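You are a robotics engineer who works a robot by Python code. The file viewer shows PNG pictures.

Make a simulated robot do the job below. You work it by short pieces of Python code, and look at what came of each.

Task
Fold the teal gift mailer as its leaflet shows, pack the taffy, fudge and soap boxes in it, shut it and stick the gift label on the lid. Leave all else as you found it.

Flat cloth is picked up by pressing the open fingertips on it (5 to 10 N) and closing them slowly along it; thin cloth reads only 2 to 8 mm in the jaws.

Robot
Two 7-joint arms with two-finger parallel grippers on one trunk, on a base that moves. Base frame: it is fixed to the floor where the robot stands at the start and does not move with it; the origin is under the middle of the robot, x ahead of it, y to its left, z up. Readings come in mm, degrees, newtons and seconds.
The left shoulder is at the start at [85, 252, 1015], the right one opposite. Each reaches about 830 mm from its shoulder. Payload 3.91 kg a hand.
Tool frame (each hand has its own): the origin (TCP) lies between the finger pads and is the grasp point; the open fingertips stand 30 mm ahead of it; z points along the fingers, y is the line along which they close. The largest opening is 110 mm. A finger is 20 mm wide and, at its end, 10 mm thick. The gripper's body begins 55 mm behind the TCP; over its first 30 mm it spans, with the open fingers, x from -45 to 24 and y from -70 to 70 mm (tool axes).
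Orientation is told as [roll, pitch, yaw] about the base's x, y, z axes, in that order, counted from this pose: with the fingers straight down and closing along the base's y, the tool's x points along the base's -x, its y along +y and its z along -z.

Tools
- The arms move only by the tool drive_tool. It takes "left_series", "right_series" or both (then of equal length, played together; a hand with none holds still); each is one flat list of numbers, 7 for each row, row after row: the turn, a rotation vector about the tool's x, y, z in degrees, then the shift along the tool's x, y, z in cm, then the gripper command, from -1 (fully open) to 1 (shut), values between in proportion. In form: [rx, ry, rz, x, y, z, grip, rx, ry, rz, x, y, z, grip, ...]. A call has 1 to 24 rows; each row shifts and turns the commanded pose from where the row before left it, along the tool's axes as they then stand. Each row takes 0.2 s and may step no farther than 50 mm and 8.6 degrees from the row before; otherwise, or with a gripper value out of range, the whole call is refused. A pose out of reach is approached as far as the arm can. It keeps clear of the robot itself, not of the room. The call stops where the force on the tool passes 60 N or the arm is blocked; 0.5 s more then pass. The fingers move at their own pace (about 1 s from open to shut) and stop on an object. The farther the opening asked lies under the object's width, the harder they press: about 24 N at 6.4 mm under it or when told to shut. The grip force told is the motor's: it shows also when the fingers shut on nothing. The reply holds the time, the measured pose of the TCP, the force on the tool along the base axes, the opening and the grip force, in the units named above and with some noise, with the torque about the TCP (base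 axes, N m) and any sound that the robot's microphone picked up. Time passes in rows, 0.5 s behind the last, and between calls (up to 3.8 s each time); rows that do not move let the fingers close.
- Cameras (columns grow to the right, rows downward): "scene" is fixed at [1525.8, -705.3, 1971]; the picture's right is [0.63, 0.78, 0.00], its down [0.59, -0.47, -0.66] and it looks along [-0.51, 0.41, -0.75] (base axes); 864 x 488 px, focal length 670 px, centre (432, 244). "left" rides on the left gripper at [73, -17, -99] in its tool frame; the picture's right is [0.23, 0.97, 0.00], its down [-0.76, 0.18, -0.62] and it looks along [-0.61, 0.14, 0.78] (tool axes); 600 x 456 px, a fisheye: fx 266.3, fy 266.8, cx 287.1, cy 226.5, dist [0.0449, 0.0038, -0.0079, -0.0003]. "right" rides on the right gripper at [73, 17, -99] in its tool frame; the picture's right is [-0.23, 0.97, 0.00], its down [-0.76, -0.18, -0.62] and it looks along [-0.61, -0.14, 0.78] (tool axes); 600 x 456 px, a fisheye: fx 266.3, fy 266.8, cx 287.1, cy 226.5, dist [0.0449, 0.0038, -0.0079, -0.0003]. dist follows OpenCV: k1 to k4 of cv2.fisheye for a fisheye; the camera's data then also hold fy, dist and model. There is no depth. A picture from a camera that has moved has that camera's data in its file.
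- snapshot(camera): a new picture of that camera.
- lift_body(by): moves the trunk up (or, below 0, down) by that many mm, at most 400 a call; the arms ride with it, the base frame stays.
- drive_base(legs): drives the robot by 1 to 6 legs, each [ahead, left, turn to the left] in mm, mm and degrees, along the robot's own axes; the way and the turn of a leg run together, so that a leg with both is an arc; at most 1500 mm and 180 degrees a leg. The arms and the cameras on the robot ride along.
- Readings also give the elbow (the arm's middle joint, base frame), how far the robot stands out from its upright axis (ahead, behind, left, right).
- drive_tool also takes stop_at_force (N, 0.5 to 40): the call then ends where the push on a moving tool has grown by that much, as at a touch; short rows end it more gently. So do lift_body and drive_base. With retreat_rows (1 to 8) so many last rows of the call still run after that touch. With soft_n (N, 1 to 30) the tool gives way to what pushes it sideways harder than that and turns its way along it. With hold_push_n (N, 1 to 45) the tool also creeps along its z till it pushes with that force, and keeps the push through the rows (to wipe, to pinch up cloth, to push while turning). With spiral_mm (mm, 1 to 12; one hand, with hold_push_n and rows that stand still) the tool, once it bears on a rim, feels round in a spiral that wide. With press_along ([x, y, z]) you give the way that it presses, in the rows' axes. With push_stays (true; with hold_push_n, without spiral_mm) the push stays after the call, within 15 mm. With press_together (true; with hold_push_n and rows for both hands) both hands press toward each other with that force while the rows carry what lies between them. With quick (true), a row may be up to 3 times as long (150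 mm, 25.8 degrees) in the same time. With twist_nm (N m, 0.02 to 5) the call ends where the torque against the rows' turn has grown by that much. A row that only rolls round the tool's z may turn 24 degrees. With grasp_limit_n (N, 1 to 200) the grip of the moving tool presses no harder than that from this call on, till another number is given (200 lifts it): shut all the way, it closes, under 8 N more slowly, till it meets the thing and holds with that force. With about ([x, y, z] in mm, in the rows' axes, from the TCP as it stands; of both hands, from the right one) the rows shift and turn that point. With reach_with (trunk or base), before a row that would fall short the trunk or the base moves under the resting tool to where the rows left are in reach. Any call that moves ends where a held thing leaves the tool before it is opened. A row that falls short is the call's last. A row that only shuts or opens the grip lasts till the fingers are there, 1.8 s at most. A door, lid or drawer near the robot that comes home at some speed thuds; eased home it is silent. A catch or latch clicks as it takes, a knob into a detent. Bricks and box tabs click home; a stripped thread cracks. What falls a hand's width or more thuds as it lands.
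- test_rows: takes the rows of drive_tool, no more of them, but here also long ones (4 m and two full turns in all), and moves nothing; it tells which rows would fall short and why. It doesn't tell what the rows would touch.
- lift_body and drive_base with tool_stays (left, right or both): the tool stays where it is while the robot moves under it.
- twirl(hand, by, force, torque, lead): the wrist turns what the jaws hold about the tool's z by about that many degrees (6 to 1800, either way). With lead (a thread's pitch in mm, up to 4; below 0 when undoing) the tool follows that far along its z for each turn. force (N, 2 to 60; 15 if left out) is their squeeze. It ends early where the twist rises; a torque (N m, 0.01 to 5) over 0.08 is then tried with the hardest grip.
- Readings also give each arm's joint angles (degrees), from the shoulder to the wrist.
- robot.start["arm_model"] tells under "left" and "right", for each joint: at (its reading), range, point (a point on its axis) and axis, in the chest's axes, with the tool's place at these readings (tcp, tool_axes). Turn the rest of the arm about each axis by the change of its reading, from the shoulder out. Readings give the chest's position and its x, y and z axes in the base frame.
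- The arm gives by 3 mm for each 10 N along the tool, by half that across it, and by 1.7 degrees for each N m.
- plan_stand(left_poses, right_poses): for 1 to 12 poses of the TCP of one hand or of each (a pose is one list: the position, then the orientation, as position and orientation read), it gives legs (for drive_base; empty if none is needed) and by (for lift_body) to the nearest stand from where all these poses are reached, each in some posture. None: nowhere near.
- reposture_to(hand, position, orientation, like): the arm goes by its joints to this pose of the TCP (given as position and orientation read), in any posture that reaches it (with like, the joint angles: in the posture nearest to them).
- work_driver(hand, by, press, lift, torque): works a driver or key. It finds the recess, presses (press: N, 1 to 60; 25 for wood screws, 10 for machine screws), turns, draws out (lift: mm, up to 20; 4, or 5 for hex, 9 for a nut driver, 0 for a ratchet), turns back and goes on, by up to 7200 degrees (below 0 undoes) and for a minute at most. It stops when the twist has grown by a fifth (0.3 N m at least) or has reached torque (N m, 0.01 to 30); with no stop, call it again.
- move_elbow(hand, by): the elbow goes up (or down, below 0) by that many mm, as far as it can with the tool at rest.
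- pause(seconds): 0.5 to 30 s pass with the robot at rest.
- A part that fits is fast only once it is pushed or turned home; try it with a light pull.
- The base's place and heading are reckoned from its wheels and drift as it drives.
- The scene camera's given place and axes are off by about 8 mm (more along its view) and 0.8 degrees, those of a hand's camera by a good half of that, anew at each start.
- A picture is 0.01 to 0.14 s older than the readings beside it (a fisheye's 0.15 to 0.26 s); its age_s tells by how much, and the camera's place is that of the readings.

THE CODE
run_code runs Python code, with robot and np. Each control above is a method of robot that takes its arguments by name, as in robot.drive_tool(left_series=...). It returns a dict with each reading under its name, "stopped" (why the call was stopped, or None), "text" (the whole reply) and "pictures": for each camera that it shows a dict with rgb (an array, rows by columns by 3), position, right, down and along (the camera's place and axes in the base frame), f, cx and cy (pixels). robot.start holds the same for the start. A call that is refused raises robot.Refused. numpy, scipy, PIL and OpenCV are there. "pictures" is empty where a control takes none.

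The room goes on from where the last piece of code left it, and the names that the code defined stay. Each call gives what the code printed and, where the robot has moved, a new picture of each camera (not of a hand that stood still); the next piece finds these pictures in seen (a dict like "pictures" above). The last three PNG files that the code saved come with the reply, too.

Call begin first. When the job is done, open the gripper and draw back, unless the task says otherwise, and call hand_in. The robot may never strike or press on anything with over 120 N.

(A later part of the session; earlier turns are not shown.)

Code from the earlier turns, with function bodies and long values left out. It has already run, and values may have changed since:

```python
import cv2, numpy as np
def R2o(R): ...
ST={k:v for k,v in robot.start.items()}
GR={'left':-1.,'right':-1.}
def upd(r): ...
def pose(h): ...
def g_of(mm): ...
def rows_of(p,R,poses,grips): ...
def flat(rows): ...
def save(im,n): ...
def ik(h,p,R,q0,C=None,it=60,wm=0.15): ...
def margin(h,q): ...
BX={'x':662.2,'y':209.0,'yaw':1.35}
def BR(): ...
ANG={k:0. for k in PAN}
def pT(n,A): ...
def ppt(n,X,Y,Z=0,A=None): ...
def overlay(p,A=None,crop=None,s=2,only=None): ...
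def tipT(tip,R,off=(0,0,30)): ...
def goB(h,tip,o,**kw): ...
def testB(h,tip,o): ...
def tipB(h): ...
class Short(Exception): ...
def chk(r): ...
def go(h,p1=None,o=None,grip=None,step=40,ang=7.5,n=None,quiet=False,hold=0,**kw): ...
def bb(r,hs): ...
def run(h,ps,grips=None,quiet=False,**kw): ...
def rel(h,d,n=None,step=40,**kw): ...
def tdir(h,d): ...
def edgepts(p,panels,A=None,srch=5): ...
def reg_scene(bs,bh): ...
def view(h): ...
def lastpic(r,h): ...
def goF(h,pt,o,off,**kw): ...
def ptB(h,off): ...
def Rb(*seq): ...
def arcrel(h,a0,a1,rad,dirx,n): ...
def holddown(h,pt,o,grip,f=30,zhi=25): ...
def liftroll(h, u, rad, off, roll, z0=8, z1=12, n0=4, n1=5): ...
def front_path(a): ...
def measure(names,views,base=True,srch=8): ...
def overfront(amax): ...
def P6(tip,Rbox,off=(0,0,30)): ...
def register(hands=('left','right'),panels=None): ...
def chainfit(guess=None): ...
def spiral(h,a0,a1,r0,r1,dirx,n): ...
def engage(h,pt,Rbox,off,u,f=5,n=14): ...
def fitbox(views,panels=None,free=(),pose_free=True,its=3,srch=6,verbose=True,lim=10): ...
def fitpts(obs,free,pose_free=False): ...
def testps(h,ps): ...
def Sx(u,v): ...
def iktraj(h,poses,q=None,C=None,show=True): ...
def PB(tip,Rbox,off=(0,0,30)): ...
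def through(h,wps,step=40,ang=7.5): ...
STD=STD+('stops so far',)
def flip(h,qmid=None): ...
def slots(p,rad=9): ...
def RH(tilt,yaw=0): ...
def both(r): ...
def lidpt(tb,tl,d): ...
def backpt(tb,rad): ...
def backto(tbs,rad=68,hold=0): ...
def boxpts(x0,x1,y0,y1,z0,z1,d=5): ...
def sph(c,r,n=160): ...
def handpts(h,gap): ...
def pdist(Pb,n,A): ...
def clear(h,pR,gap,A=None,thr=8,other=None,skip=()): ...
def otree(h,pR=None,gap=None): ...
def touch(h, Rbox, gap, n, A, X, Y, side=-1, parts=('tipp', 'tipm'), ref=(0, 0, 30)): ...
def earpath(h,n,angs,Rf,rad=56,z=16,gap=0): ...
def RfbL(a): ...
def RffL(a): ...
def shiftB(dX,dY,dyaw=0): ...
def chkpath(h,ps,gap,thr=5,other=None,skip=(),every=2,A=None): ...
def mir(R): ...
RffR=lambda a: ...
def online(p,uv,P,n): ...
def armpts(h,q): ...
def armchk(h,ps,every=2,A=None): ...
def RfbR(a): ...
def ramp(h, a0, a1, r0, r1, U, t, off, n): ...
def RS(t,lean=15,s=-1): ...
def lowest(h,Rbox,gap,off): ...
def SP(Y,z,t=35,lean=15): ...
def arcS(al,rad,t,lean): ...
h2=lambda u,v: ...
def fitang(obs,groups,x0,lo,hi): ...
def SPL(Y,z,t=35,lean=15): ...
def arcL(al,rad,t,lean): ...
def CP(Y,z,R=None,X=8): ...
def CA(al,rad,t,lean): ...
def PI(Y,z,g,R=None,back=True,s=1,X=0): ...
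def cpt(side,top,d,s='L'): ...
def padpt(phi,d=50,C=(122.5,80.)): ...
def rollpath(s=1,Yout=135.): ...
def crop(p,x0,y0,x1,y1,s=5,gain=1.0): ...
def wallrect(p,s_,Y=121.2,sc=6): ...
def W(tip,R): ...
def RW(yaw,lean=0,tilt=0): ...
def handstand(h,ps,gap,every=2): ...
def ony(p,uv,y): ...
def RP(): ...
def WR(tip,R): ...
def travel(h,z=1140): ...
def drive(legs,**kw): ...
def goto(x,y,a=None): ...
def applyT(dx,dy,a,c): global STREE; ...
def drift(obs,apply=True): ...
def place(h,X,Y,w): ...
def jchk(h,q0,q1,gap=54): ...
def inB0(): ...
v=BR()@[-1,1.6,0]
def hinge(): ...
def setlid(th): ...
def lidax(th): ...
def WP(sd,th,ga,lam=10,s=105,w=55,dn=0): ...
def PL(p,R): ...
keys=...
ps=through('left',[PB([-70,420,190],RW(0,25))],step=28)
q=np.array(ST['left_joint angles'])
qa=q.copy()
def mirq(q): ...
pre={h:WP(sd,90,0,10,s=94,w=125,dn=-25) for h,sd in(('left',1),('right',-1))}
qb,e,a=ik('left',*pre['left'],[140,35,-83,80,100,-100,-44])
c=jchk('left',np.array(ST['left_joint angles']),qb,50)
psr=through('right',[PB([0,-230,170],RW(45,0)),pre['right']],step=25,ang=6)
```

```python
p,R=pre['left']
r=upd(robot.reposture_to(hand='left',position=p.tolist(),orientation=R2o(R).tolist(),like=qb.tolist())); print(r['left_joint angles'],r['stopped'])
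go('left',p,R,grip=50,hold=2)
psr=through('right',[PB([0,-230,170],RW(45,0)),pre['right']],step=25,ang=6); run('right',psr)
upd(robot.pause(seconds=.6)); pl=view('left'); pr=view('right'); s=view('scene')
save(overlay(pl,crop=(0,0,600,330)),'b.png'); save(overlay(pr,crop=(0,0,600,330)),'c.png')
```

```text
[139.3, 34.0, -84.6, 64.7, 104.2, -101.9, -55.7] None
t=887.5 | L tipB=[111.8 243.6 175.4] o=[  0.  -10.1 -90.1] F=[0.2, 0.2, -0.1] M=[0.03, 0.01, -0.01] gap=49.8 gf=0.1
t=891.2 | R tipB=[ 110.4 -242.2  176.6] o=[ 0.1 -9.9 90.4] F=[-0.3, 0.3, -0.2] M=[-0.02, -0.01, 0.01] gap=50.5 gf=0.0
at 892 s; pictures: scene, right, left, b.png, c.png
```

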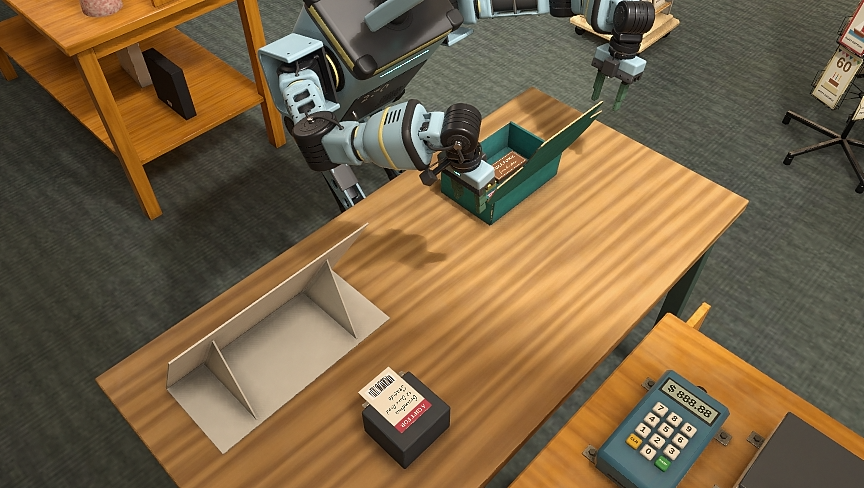

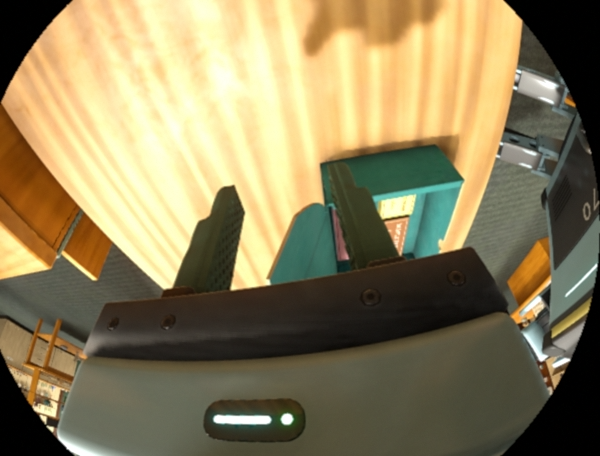

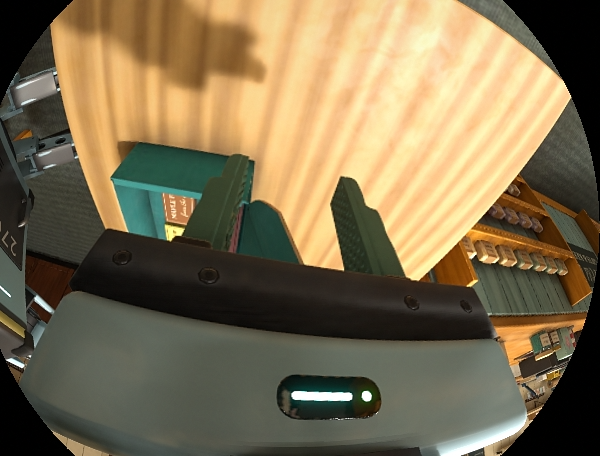

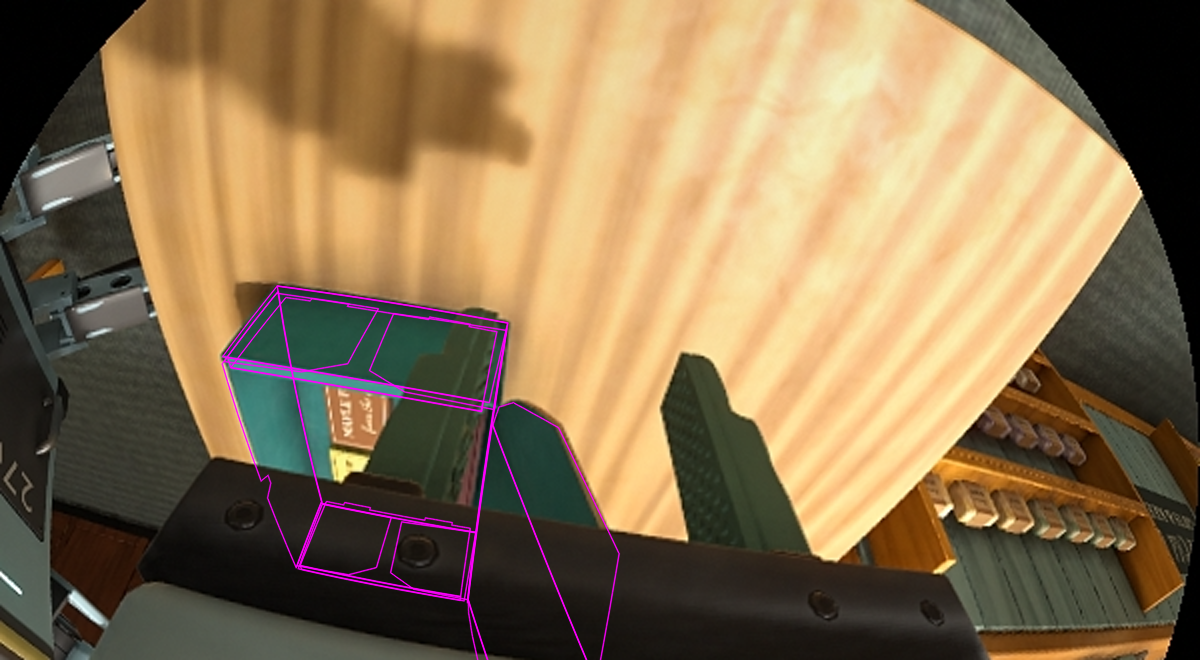

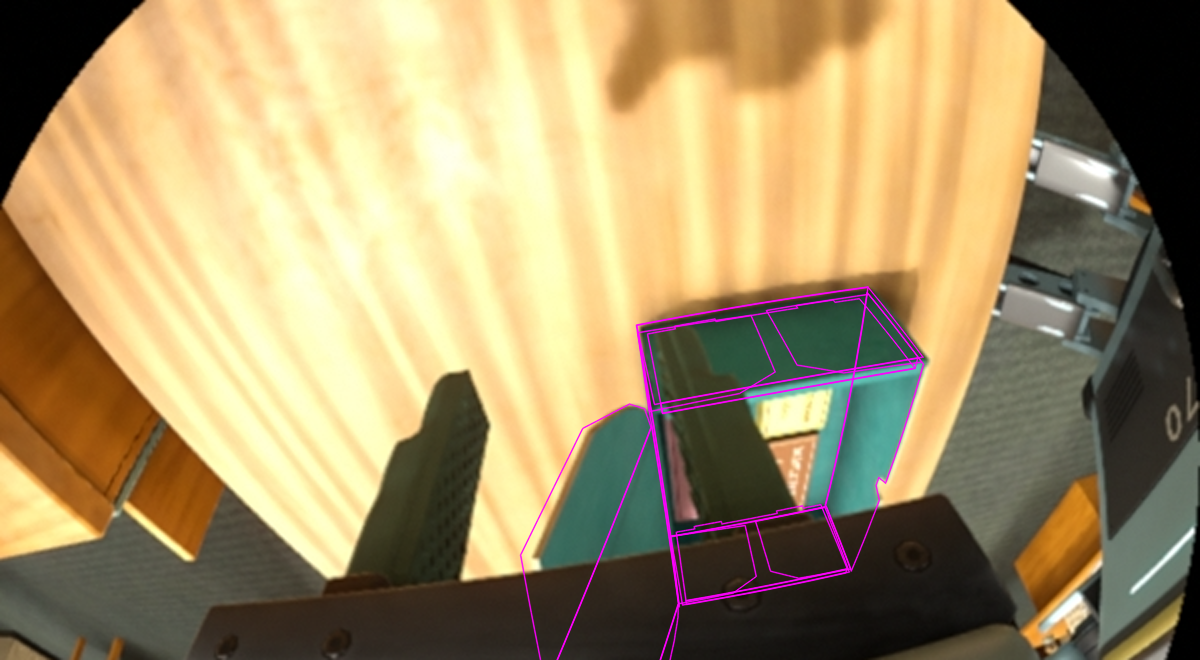

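```python
def run2(pl_,pr_,grips=None,quiet=False,**kw):
    n=len(pl_); assert n==len(pr_)
    G=[GR['left']]*n if grips is None else ([g_of(grips)]*n if np.ndim(grips)==0 else [g_of(g) for g in grips])
    rl=rows_of(*pose('left'),pl_,G); rr=rows_of(*pose('right'),pr_,G); GR['left']=GR['right']=G[-1]
    for i in range(0,n,24):
        r=upd(robot.drive_tool(left_series=flat(rl[i:i+24]),right_series=flat(rr[i:i+24]),**kw)); chk(r)
        if r['stopped']: break
    if not quiet: both(r); print('   Fbox',(BR().T@r['left_contact_force']).round(1),(BR().T@r['right_contact_force']).round(1))
    return r
def test2(pl_,pr_):
    idx=np.unique(np.linspace(0,len(pl_)-1,min(24,len(pl_))).round().astype(int))
    rl=rows_of(*pose('left'),[pl_[i] for i in idx],GR['left']); rr=rows_of(*pose('right'),[pr_[i] for i in idx],GR['right'])
    return robot.test_rows(left_series=flat(rl),right_series=flat(rr))['text']
def W2(ks): return [WP(1,*k) for k in ks],[WP(-1,*k) for k in ks]
fitbox([pl,pr,s],panels=['lid','wingL','wingR','tuck'],free=['lid'],pose_free=False,srch=6); print('theta',180-ANG['back']-ANG['lid'])
ks=[(90,0,10,94,125,d) for d in(-33,-41,-47)]+[(90,0,10,94,w,-47) for w in np.linspace(115,55,7)]
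L_,R_=W2(ks); print(test2(L_,R_),chkpath('left',L_,50,thr=10),chkpath('right',R_,50,thr=10))
r=run2(L_,R_,50,stop_at_force=4)
if not r['stopped']:
    ks=[(90,0,10,105-133*(1-np.cos(np.radians(a))),55,-119*np.sin(np.radians(a))) for a in np.linspace(23,0,13)]
    L_,R_=W2([(90,0,10,94,55,-47)]*3+ks)
    r=run2(L_,R_,[40,32,24]+[24]*13)
    upd(robot.pause(seconds=.5)); pl=view('left'); pr=view('right'); s=view('scene'); setlid(94)
    save(overlay(pl,crop=(0,0,600,330)),'b.png'); save(overlay(pr,crop=(0,0,600,330)),'c.png'); save(overlay(s,crop=(370,0,720,300),s=3),'a.png')
```

```text
fit {'x': 615.98, 'y': 218.49, 'yaw': 8.62} {'lid': -17.9} n [0, 16, 1] med 0.59
theta 110.41080325572861
every row is in reach {} {}
t=896.0 | L tipB=[132.6 172.5 175.4] o=[  0.1  -9.5 -89.8] F=[0.7, -0.1, -0.6] M=[-0.02, -0.01, 0.01] gap=49.8 gf=0.1 | R tipB=[ 134.7 -172.   174.9] o=[  0.3 -10.2  89.7] F=[-0.6, 0.2, 0.6] M=[0.02, -0.02, 0.04] gap=50.5 gf=0.1
   chest [168.1, 148.4, 1041.0] elbows [438.2, 548.7, 1107.6] [547.0, -148.5, 1097.1]
   Fbox [ 0.7 -0.2 -0.6] [-0.6  0.3  0.6]
t=899.9 | L tipB=[ 85.1 173.8 185.7] o=[  0.1 -10.4 -89.8] F=[0.3, -0.3, -0.4] M=[-0.01, 0.01, 0.01] gap=24.3 gf=0.4 | R tipB=[  85.1 -172.9  188.1] o=[-0.2 -9.9 90.2] F=[0.1, -0.1, -0.1] M=[0.0, 0.01, 0.01] gap=24.7 gf=0.2
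   chest [167.9, 148.4, 1041.1] elbows [409.4, 586.6, 1106.0] [536.7, -189.1, 1090.8]
   Fbox [ 0.3 -0.3 -0.4] [ 0.1 -0.1 -0.1]
at 900 s; pictures: scene, right, left, b.png, c.png, a.png
```

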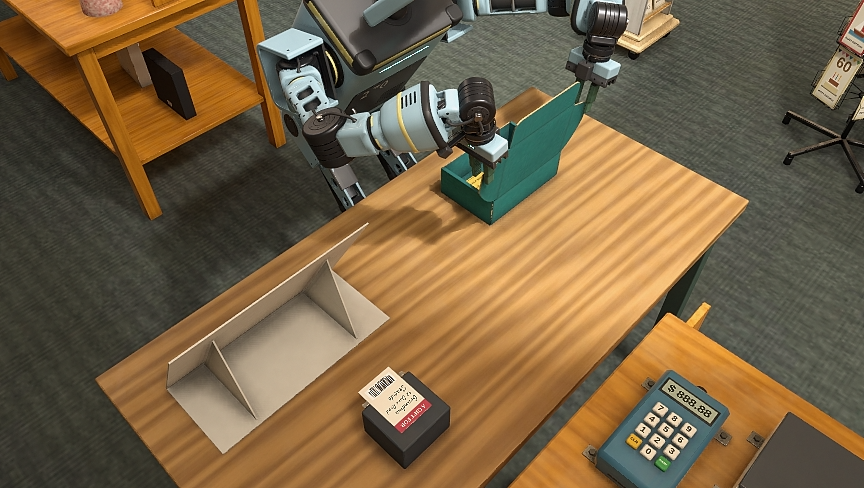

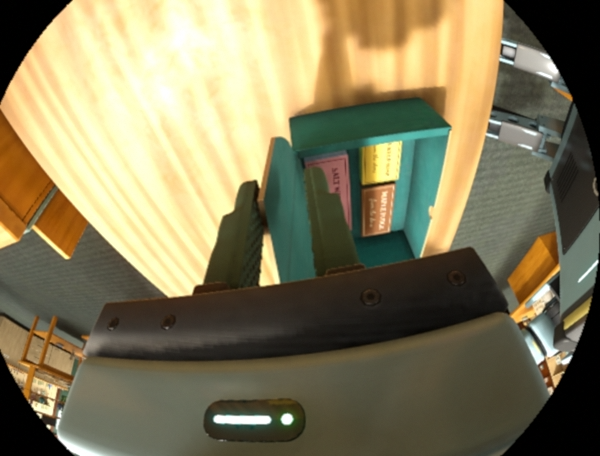

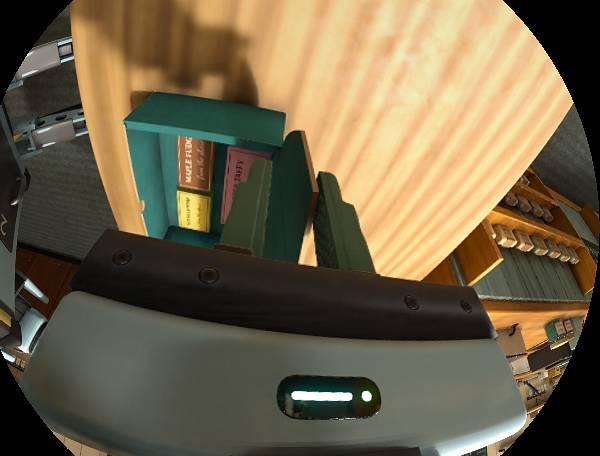

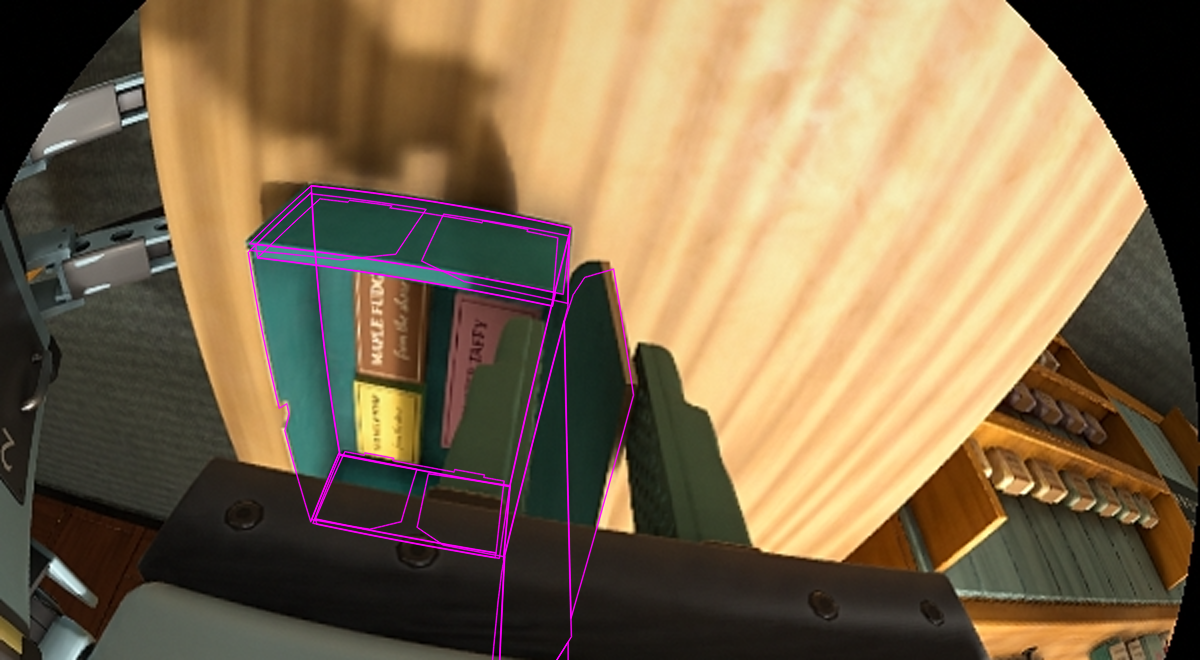

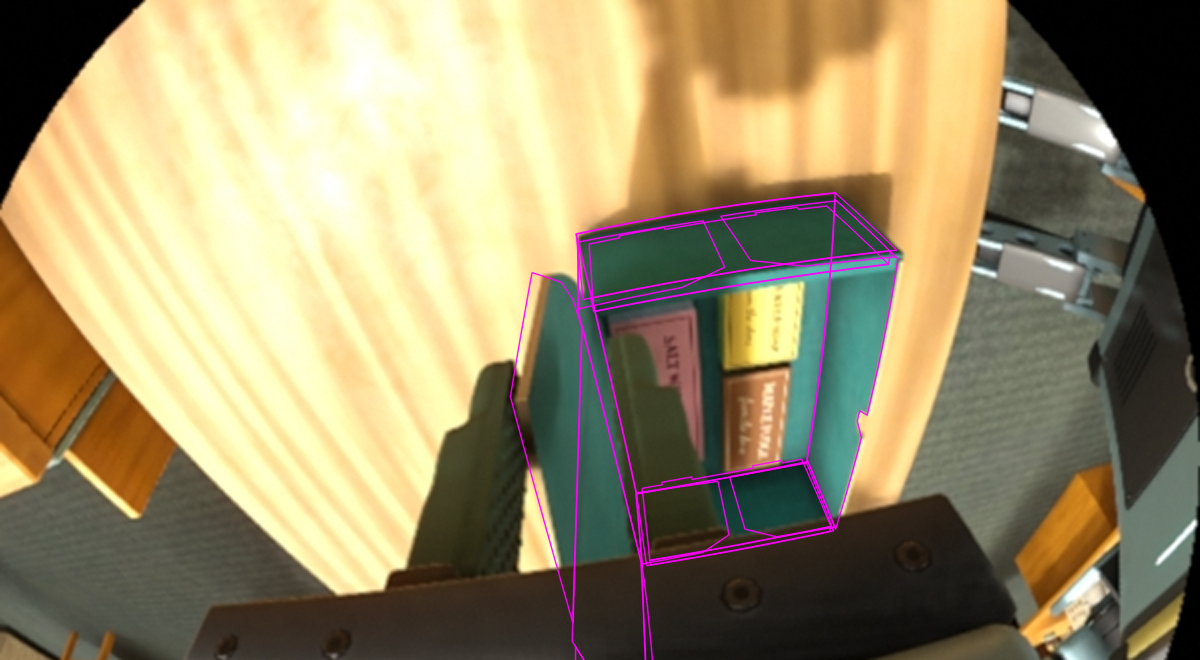

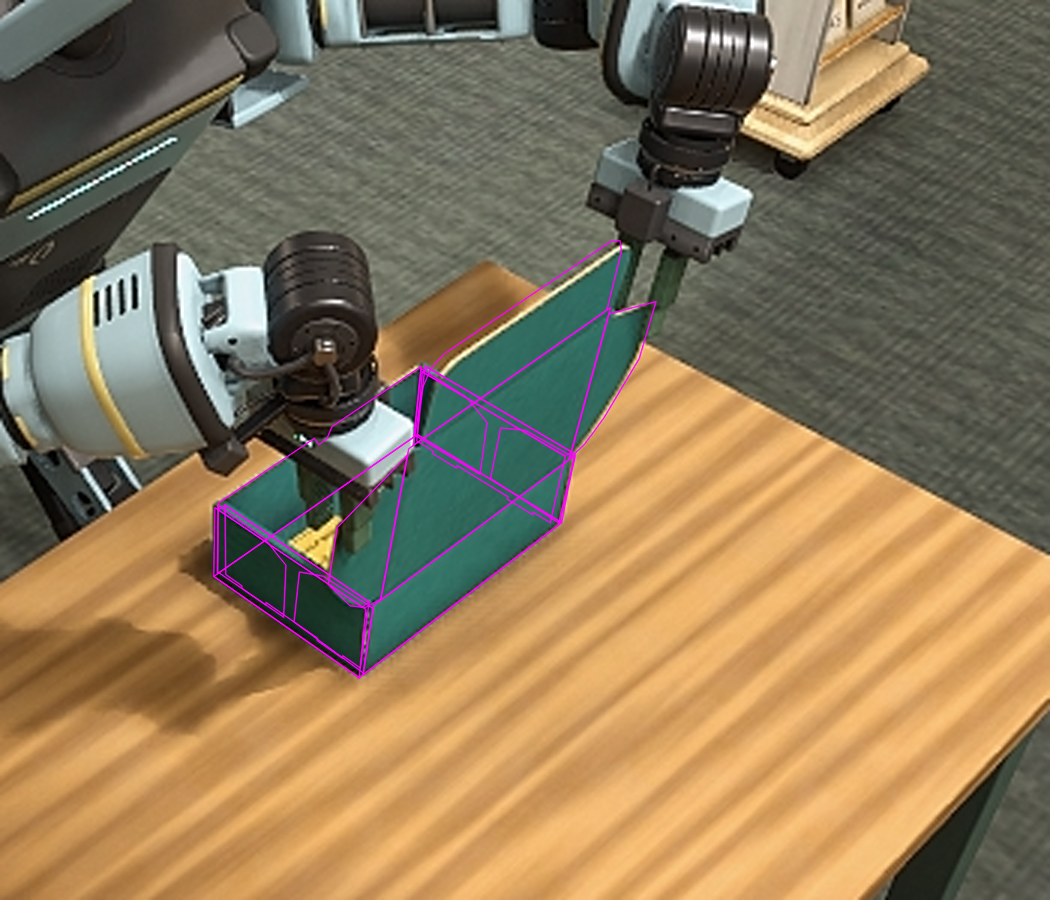

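```python
save(np.hstack([crop(pl,250,80,370,270,5,1.5),crop(pr,220,80,340,270,5,1.5)]),'a.png')
A0=dict(ANG)
fitbox([pl,pr,s],panels=['lid','wingL','wingR','tuck','back','sideL','sideR','base'],free=['back','lid','wingL','wingR'],pose_free=False,srch=6); print(hinge(),180-ANG['back']-ANG['lid'])
save(np.hstack([overlay(pl,crop=(250,80,370,270),s=5),overlay(pr,crop=(220,80,340,270),s=5)]),'b.png')
```

```text
fit {'x': 615.98, 'y': 218.49, 'yaw': 8.62} {'back': 87.5, 'lid': -4.1, 'wingL': 6.0, 'wingR': 8.6} n [18, 45, 136] med 0.21
[85.8  0.  81.7] 96.6426865784621
at 900 s; pictures: a.png, b.png
```

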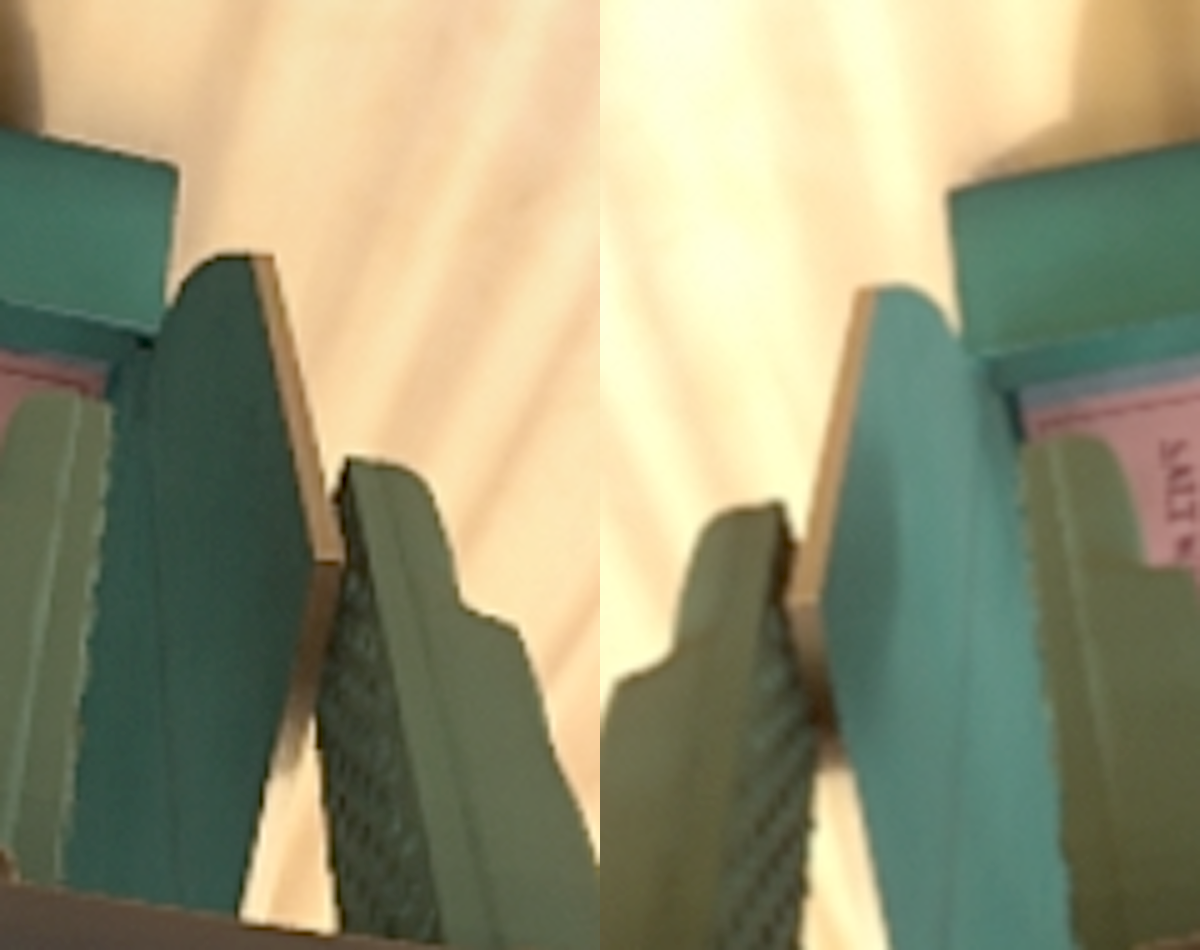

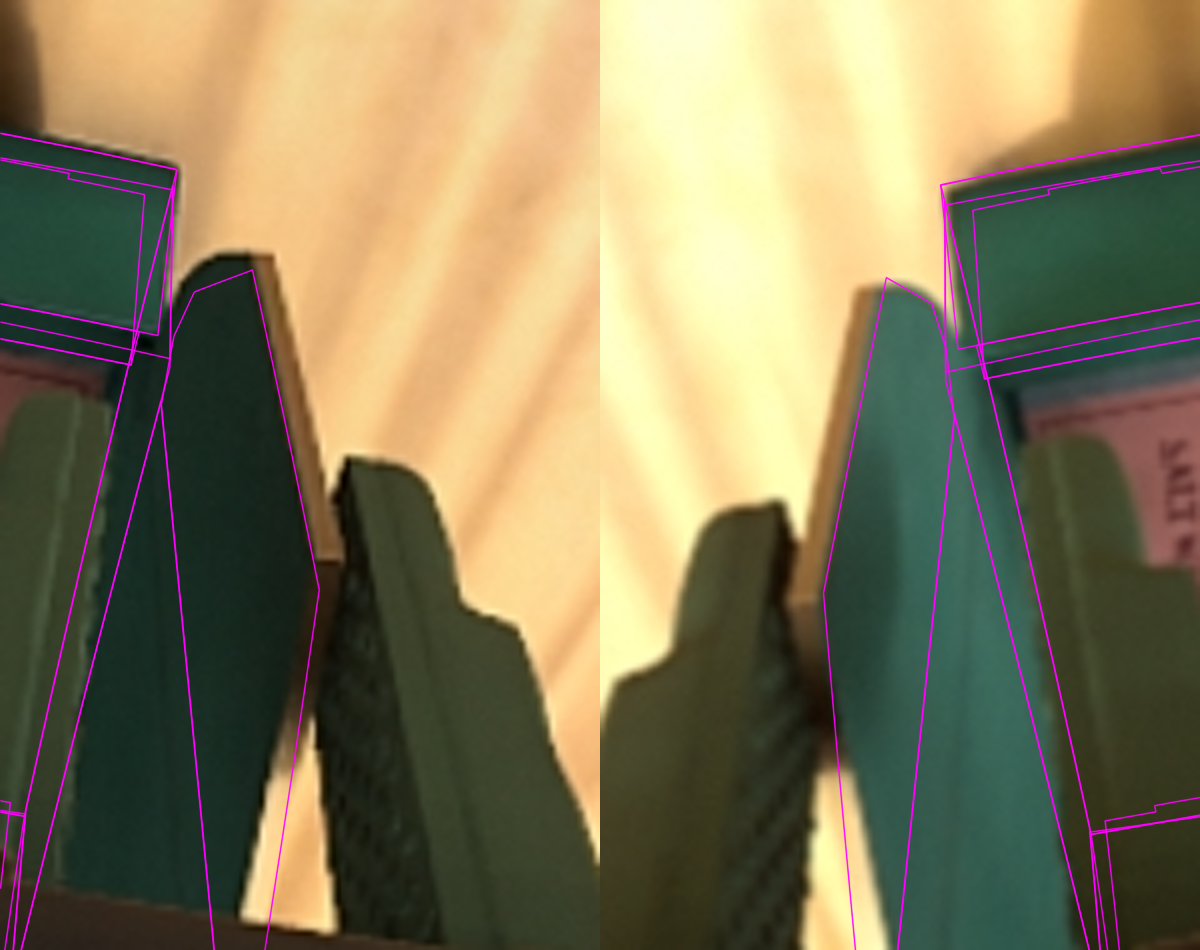

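```python
v=BR()@[0,1.5,0]; applyT(v[0],v[1],0,[BX['x'],BX['y']])
L_,R_=W2([(90,0,10,105,55,0)]*7)
r=run2(L_,R_,[20,16,12,8,0,0,0])
r=upd(robot.pause(seconds=.8)); print((BR().T@r['left_mean force']).round(1),(BR().T@r['right_mean force']).round(1))
ks=[(t,0,10,105,55,0) for t in np.linspace(90,35,19)[1:]]
L_,R_=W2(ks); print(test2(L_,R_),armchk('left',L_),armchk('right',R_))
```

```text
t=902.1 | L tipB=[ 86.5 173.8 188.2] o=[ -0.2  -9.9 -90.3] F=[-0.9, -0.1, 1.0] M=[0.07, -0.05, -0.01] gap=2.2 gf=24.3 | R tipB=[  84.4 -173.7  185.9] o=[ 0.1 -9.8 89.7] F=[-1.0, 0.5, 0.2] M=[-0.34, 0.13, -0.01] gap=2.1 gf=24.3
   chest [167.9, 148.4, 1041.1] elbows [413.3, 582.0, 1107.8] [535.1, -188.3, 1092.3]
   Fbox [-0.9  0.   1. ] [-0.9  0.6  0.2]
[-0.7 -0.1  0.2] [0.3 0.5 0.3]
every row is in reach {'stand': 650, 'table': 144, 'box': 87, 'margin': 2} {'stand': 154, 'table': 146, 'box': 87, 'margin': 2}
at 903 s; pictures: scene, right, left
```

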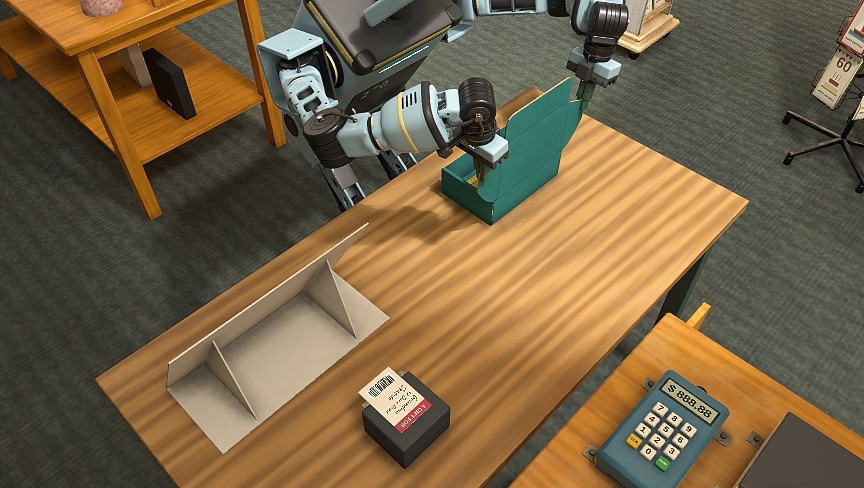

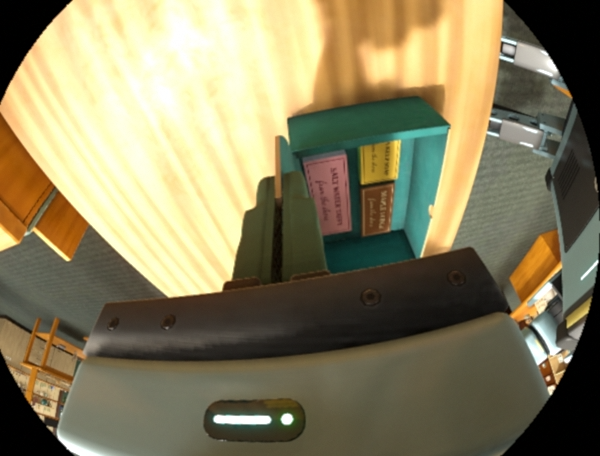

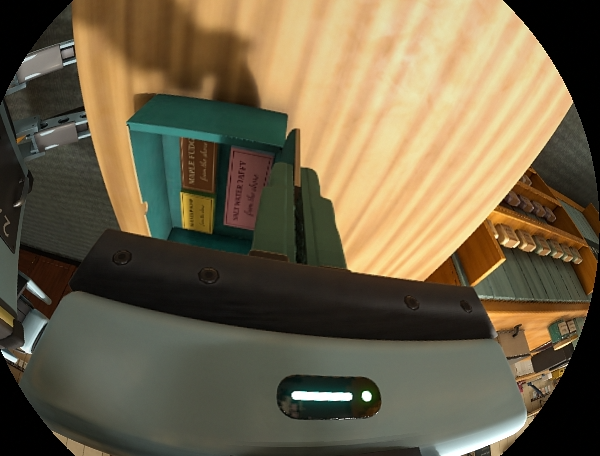

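```python
CM={'k':(90,0,10,105,55,0)}
def runk(ks,grips=None,**kw):
    L_,R_=W2(ks); n=len(ks)
    G=[GR['left']]*n if grips is None else [g_of(g) for g in grips]
    rl=rows_of(*WP(1,*CM['k']),L_,G); rr=rows_of(*WP(-1,*CM['k']),R_,G); GR['left']=GR['right']=G[-1]
    assert n<=24
    r=upd(robot.drive_tool(left_series=flat(rl),right_series=flat(rr),**kw)); chk(r)
    if not r['stopped']: CM['k']=ks[-1]
    out='t=%.1f k=%s'%(r['time_s'],np.round(ks[-1][:2],1))
    for h,sd in(('left',1),('right',-1)):
        p,R=pose(h); q,Q=WP(sd,*ks[-1]); F=r.get(h+'_mean force',r[h+'_contact_force'])
        out+=' | %s err %s F %s M %s gap %s'%(h[0],(BR().T@(p-q)).round(1),(BR().T@F).round(1),(BR().T@r[h+'_moment']).round(2),r[h+'_finger_gap'])
    print(out,[l for l in r['text'].split('\n') if not l.startswith(STD)]); return r
def seg(a,b,n,hold=2): return [tuple(np.array(a,float)+(np.array(b,float)-np.array(a,float))*u) for u in np.linspace(0,1,n+1)[1:]]+[tuple(b)]*hold
for t in (72,56,41):
    r=runk(seg(CM['k'],(t,0,10,105,55,0),8),stop_at_force=15)
    if r['stopped']: break
setlid(CM['k'][0]); ANG.update(wingL=0,wingR=0); s=view('scene'); save(overlay(s,crop=(370,0,720,300),s=3),'a.png')
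```

```text
t=904.4 k=[72  0] | l err [26.3 -0.1  6. ] F [0.7 0.6 0. ] M [0. 0. 0.] gap 2.2 | r err [25.   0.7  5.2] F [-1.   0.3  0.7] M [-0.   0.1  0. ] gap 2.2 ["stopped in row 5 (left hand): the force on the tool changed by as much as was asked; the commanded pose now lies on the row's line, as far along as the tool got"]
at 904 s; pictures: scene, right, left, a.png
```

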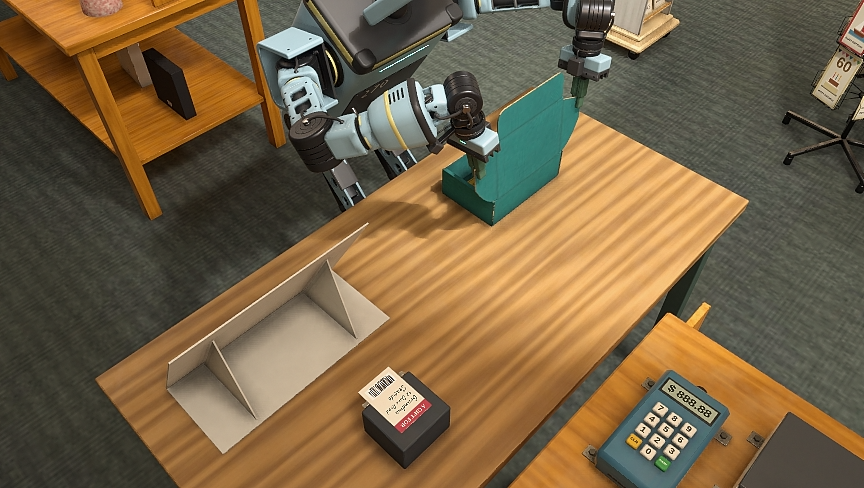

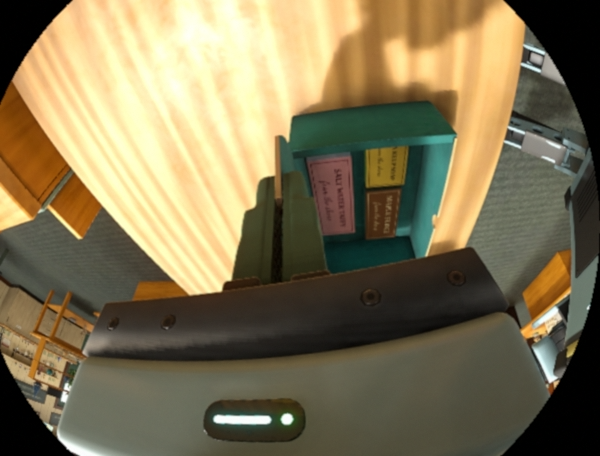

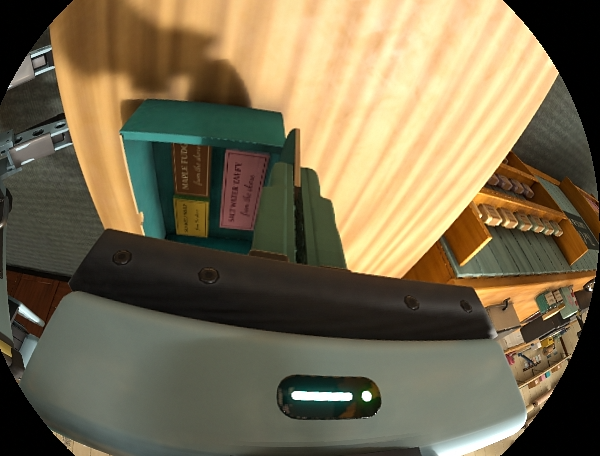

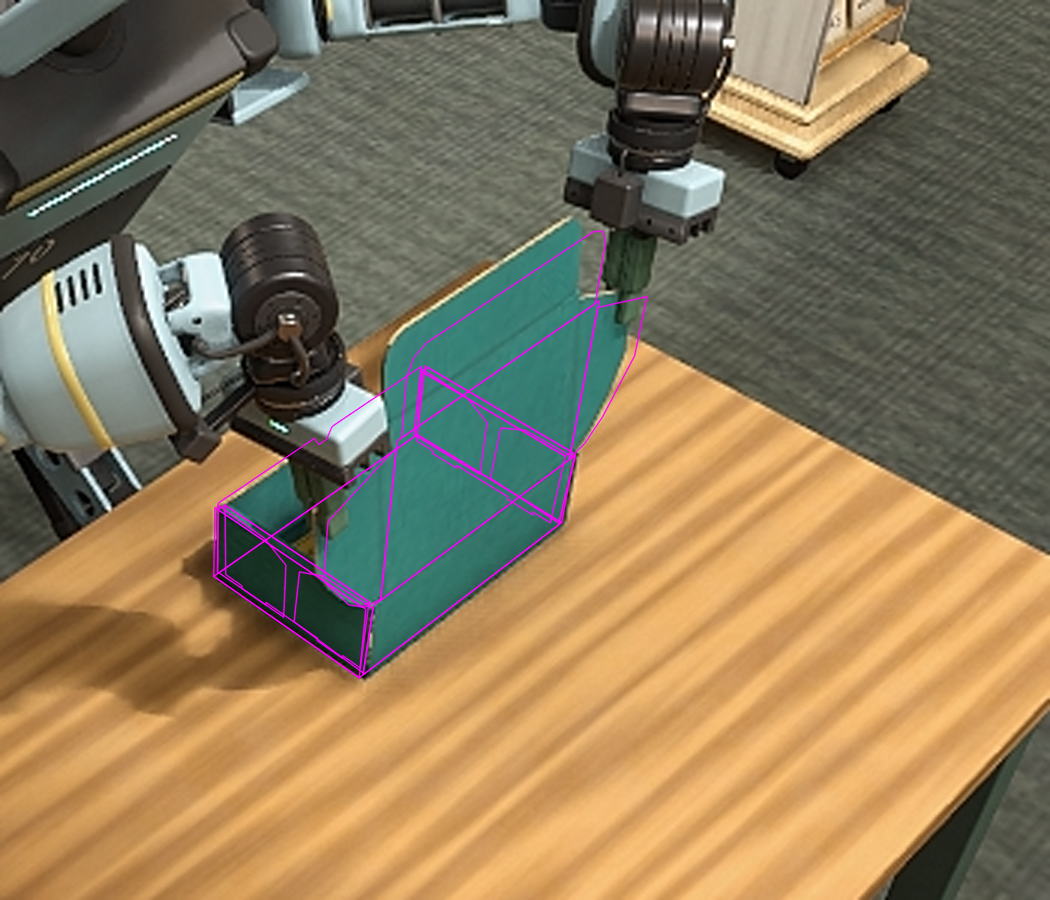

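```python
def curth():
    th=[]
    for h in('left','right'):
        z=BR().T@pose(h)[1][:,2]; th.append(np.degrees(np.arctan2(-z[2],z[0])))
    return th
print(curth(),ST['chest position'])
th=float(np.mean(curth())); CM['k']=(th,0,10,105,55,0)
r=runk([CM['k']]*4,[5.5]*4)
for t in (72,56,41):
    r=runk(seg(CM['k'],(t,0,10,105,55,0),12),stop_at_force=20); print(ST['chest position'])
    if r['stopped']: break
setlid(np.mean(curth())); s=view('scene'); save(overlay(s,crop=(370,0,720,300),s=3),'a.png')
save(overlay(view('left'),crop=(0,0,600,330)),'b.png'); save(overlay(view('right'),crop=(0,0,600,330)),'c.png')
```

```text
[np.float64(83.20816411241995), np.float64(83.24985429114979)] [167.1, 148.2, 1043.0]
t=905.4 k=[83.2  0. ] | l err [ 0.6 -0.3  0.3] F [0.2 0.1 0.1] M [-0.  0. -0.] gap 6.5 | r err [-0.5  0.6 -0.7] F [-0.3  0.1  0.3] M [-0. -0. -0.] gap 4.7 []
t=908.4 k=[72  0] | l err [1.  0.6 0.2] F [0.2 0.2 0.1] M [-0.  0.  0.] gap 6.5 | r err [ 0.5 -1.  -1.4] F [ 0.5  0.2 -0.1] M [-0.  0. -0.] gap 5.0 []
[167.7, 149.0, 1042.9]
t=911.5 k=[56  0] | l err [1.4 0.8 1.8] F [0.2 0.3 0.2] M [-0. -0. -0.] gap 6.5 | r err [-0.2 -0.7 -0.2] F [-0.1 -0.6  1.3] M [-0.  0. -0.] gap 5.3 []
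[167.6, 148.9, 1042.9]
t=914.5 k=[41  0] | l err [-0.1 -0.3  2.4] F [0.9 0.  1.3] M [-0. -0.  0.] gap 6.6 | r err [ 0.8 -1.2  0.3] F [0.2 0.2 2.2] M [0.  0.1 0. ] gap 5.3 []
[167.9, 147.7, 1040.8]
at 915 s; pictures: scene, right, left, a.png, b.png, c.png
```

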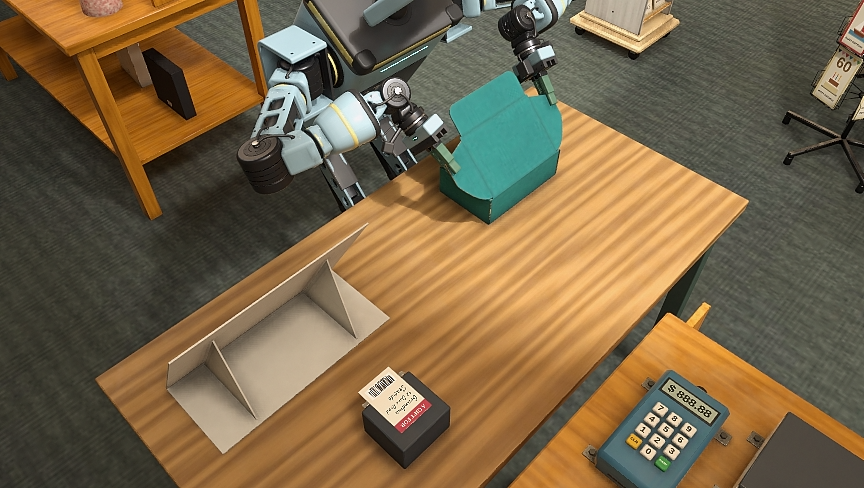

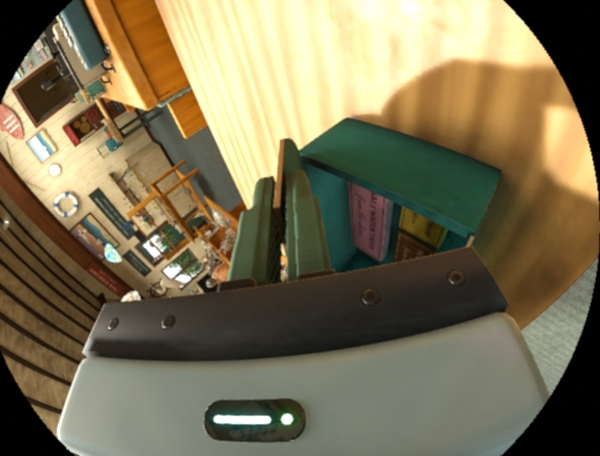

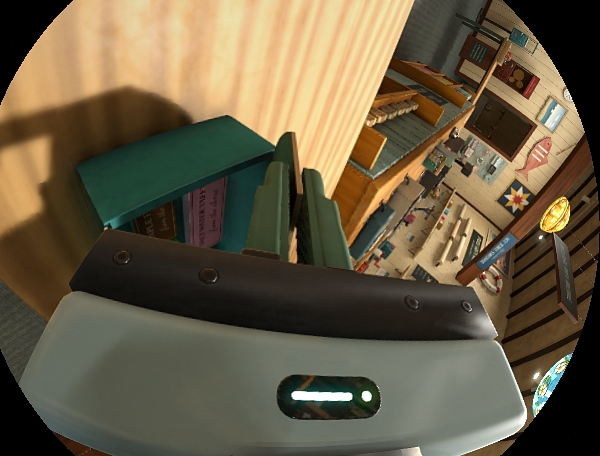

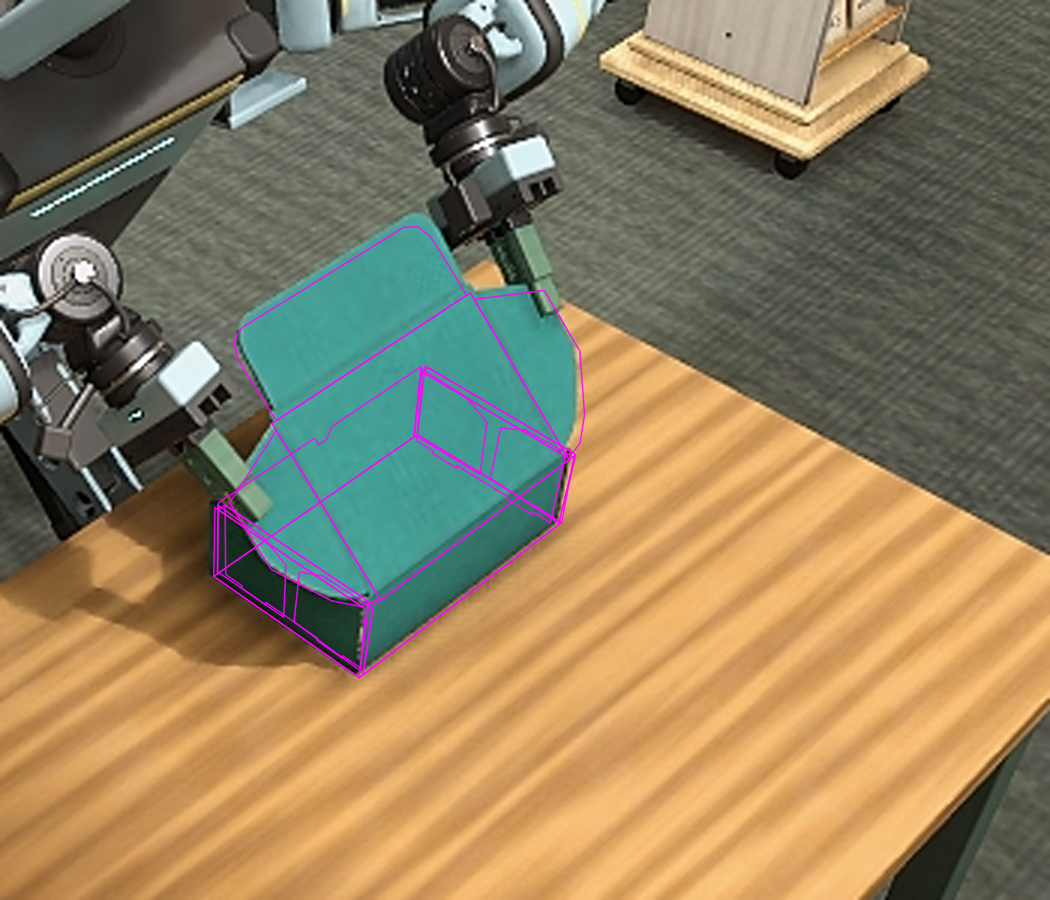

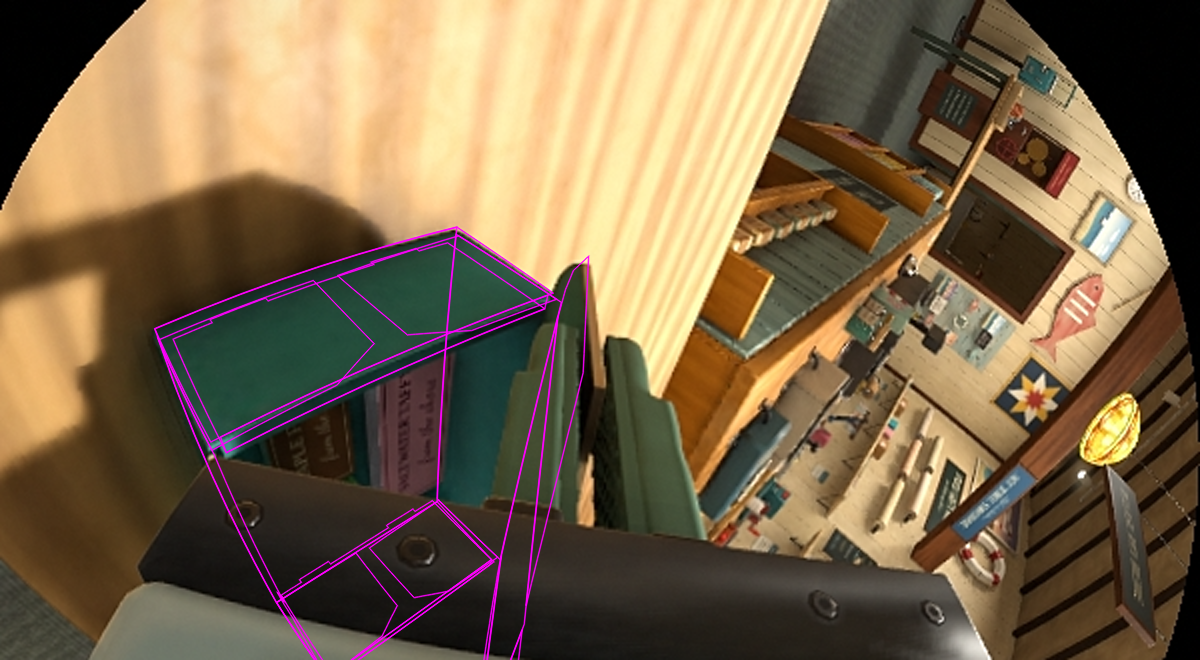

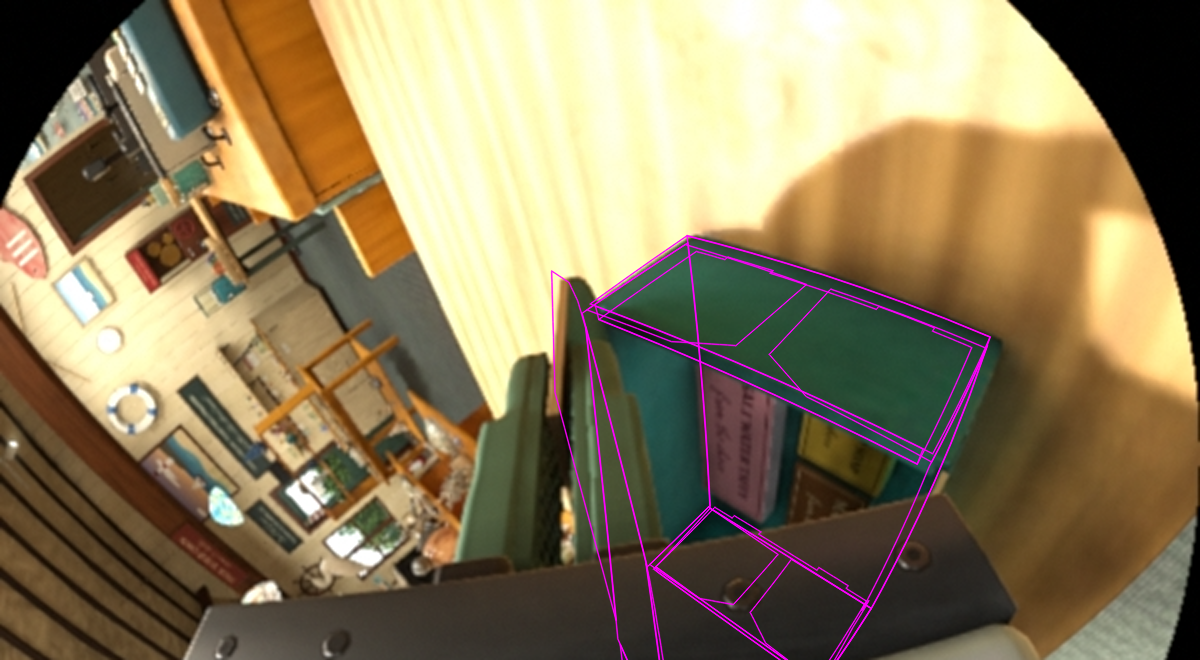

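```python
np.set_printoptions(precision=2)
for t in (65,90):
    r=runk(seg(CM['k'],(t,0,10,105,55,0),14),stop_at_force=20)
    if r['stopped']: break
upd(robot.pause(seconds=.5)); pl=view('left'); pr=view('right'); s=view('scene'); setlid(90)
b0=dict(BX)
for v in (pl,pr):
    fitbox([v],panels=['sideL','sideR','base','front'],srch=8,verbose=False); print(inB0()); BX.update(b0)
fitbox([s],panels=['sideL','sideR','base','front','back'],srch=5,verbose=False); print('scene',inB0()); BX.update(b0)
save(np.hstack([overlay(pl,crop=(110,70,350,270),s=3),overlay(pr,crop=(230,70,470,270),s=3)]),'b.png'); save(overlay(s,crop=(370,0,720,300),s=3),'a.png')
```

```text
t=918.0 k=[65  0] | l err [ 2.1 -1.   1.7] F [ 0.1 -0.3  0.1] M [ 0.01 -0.04 -0.02] gap 6.4 | r err [ 1.1 -0.6 -1.3] F [-0.2 -0.  -1.7] M [-0.03  0.09  0.02] gap 5.1 []
t=921.3 k=[90  0] | l err [ 0.9 -1.6  1.9] F [0.  0.1 0.1] M [ 0.07  0.03 -0.03] gap 6.5 | r err [ 0.1  0.2 -1.2] F [-0.4 -0.3  0.4] M [ 0.01 -0.04  0.03] gap 4.9 []
[7.3 6.1 1.5]
[-0.  -3.2  2.7]
scene [ 3.2 -3.2  0.4]
at 922 s; pictures: scene, right, left, b.png, a.png
```

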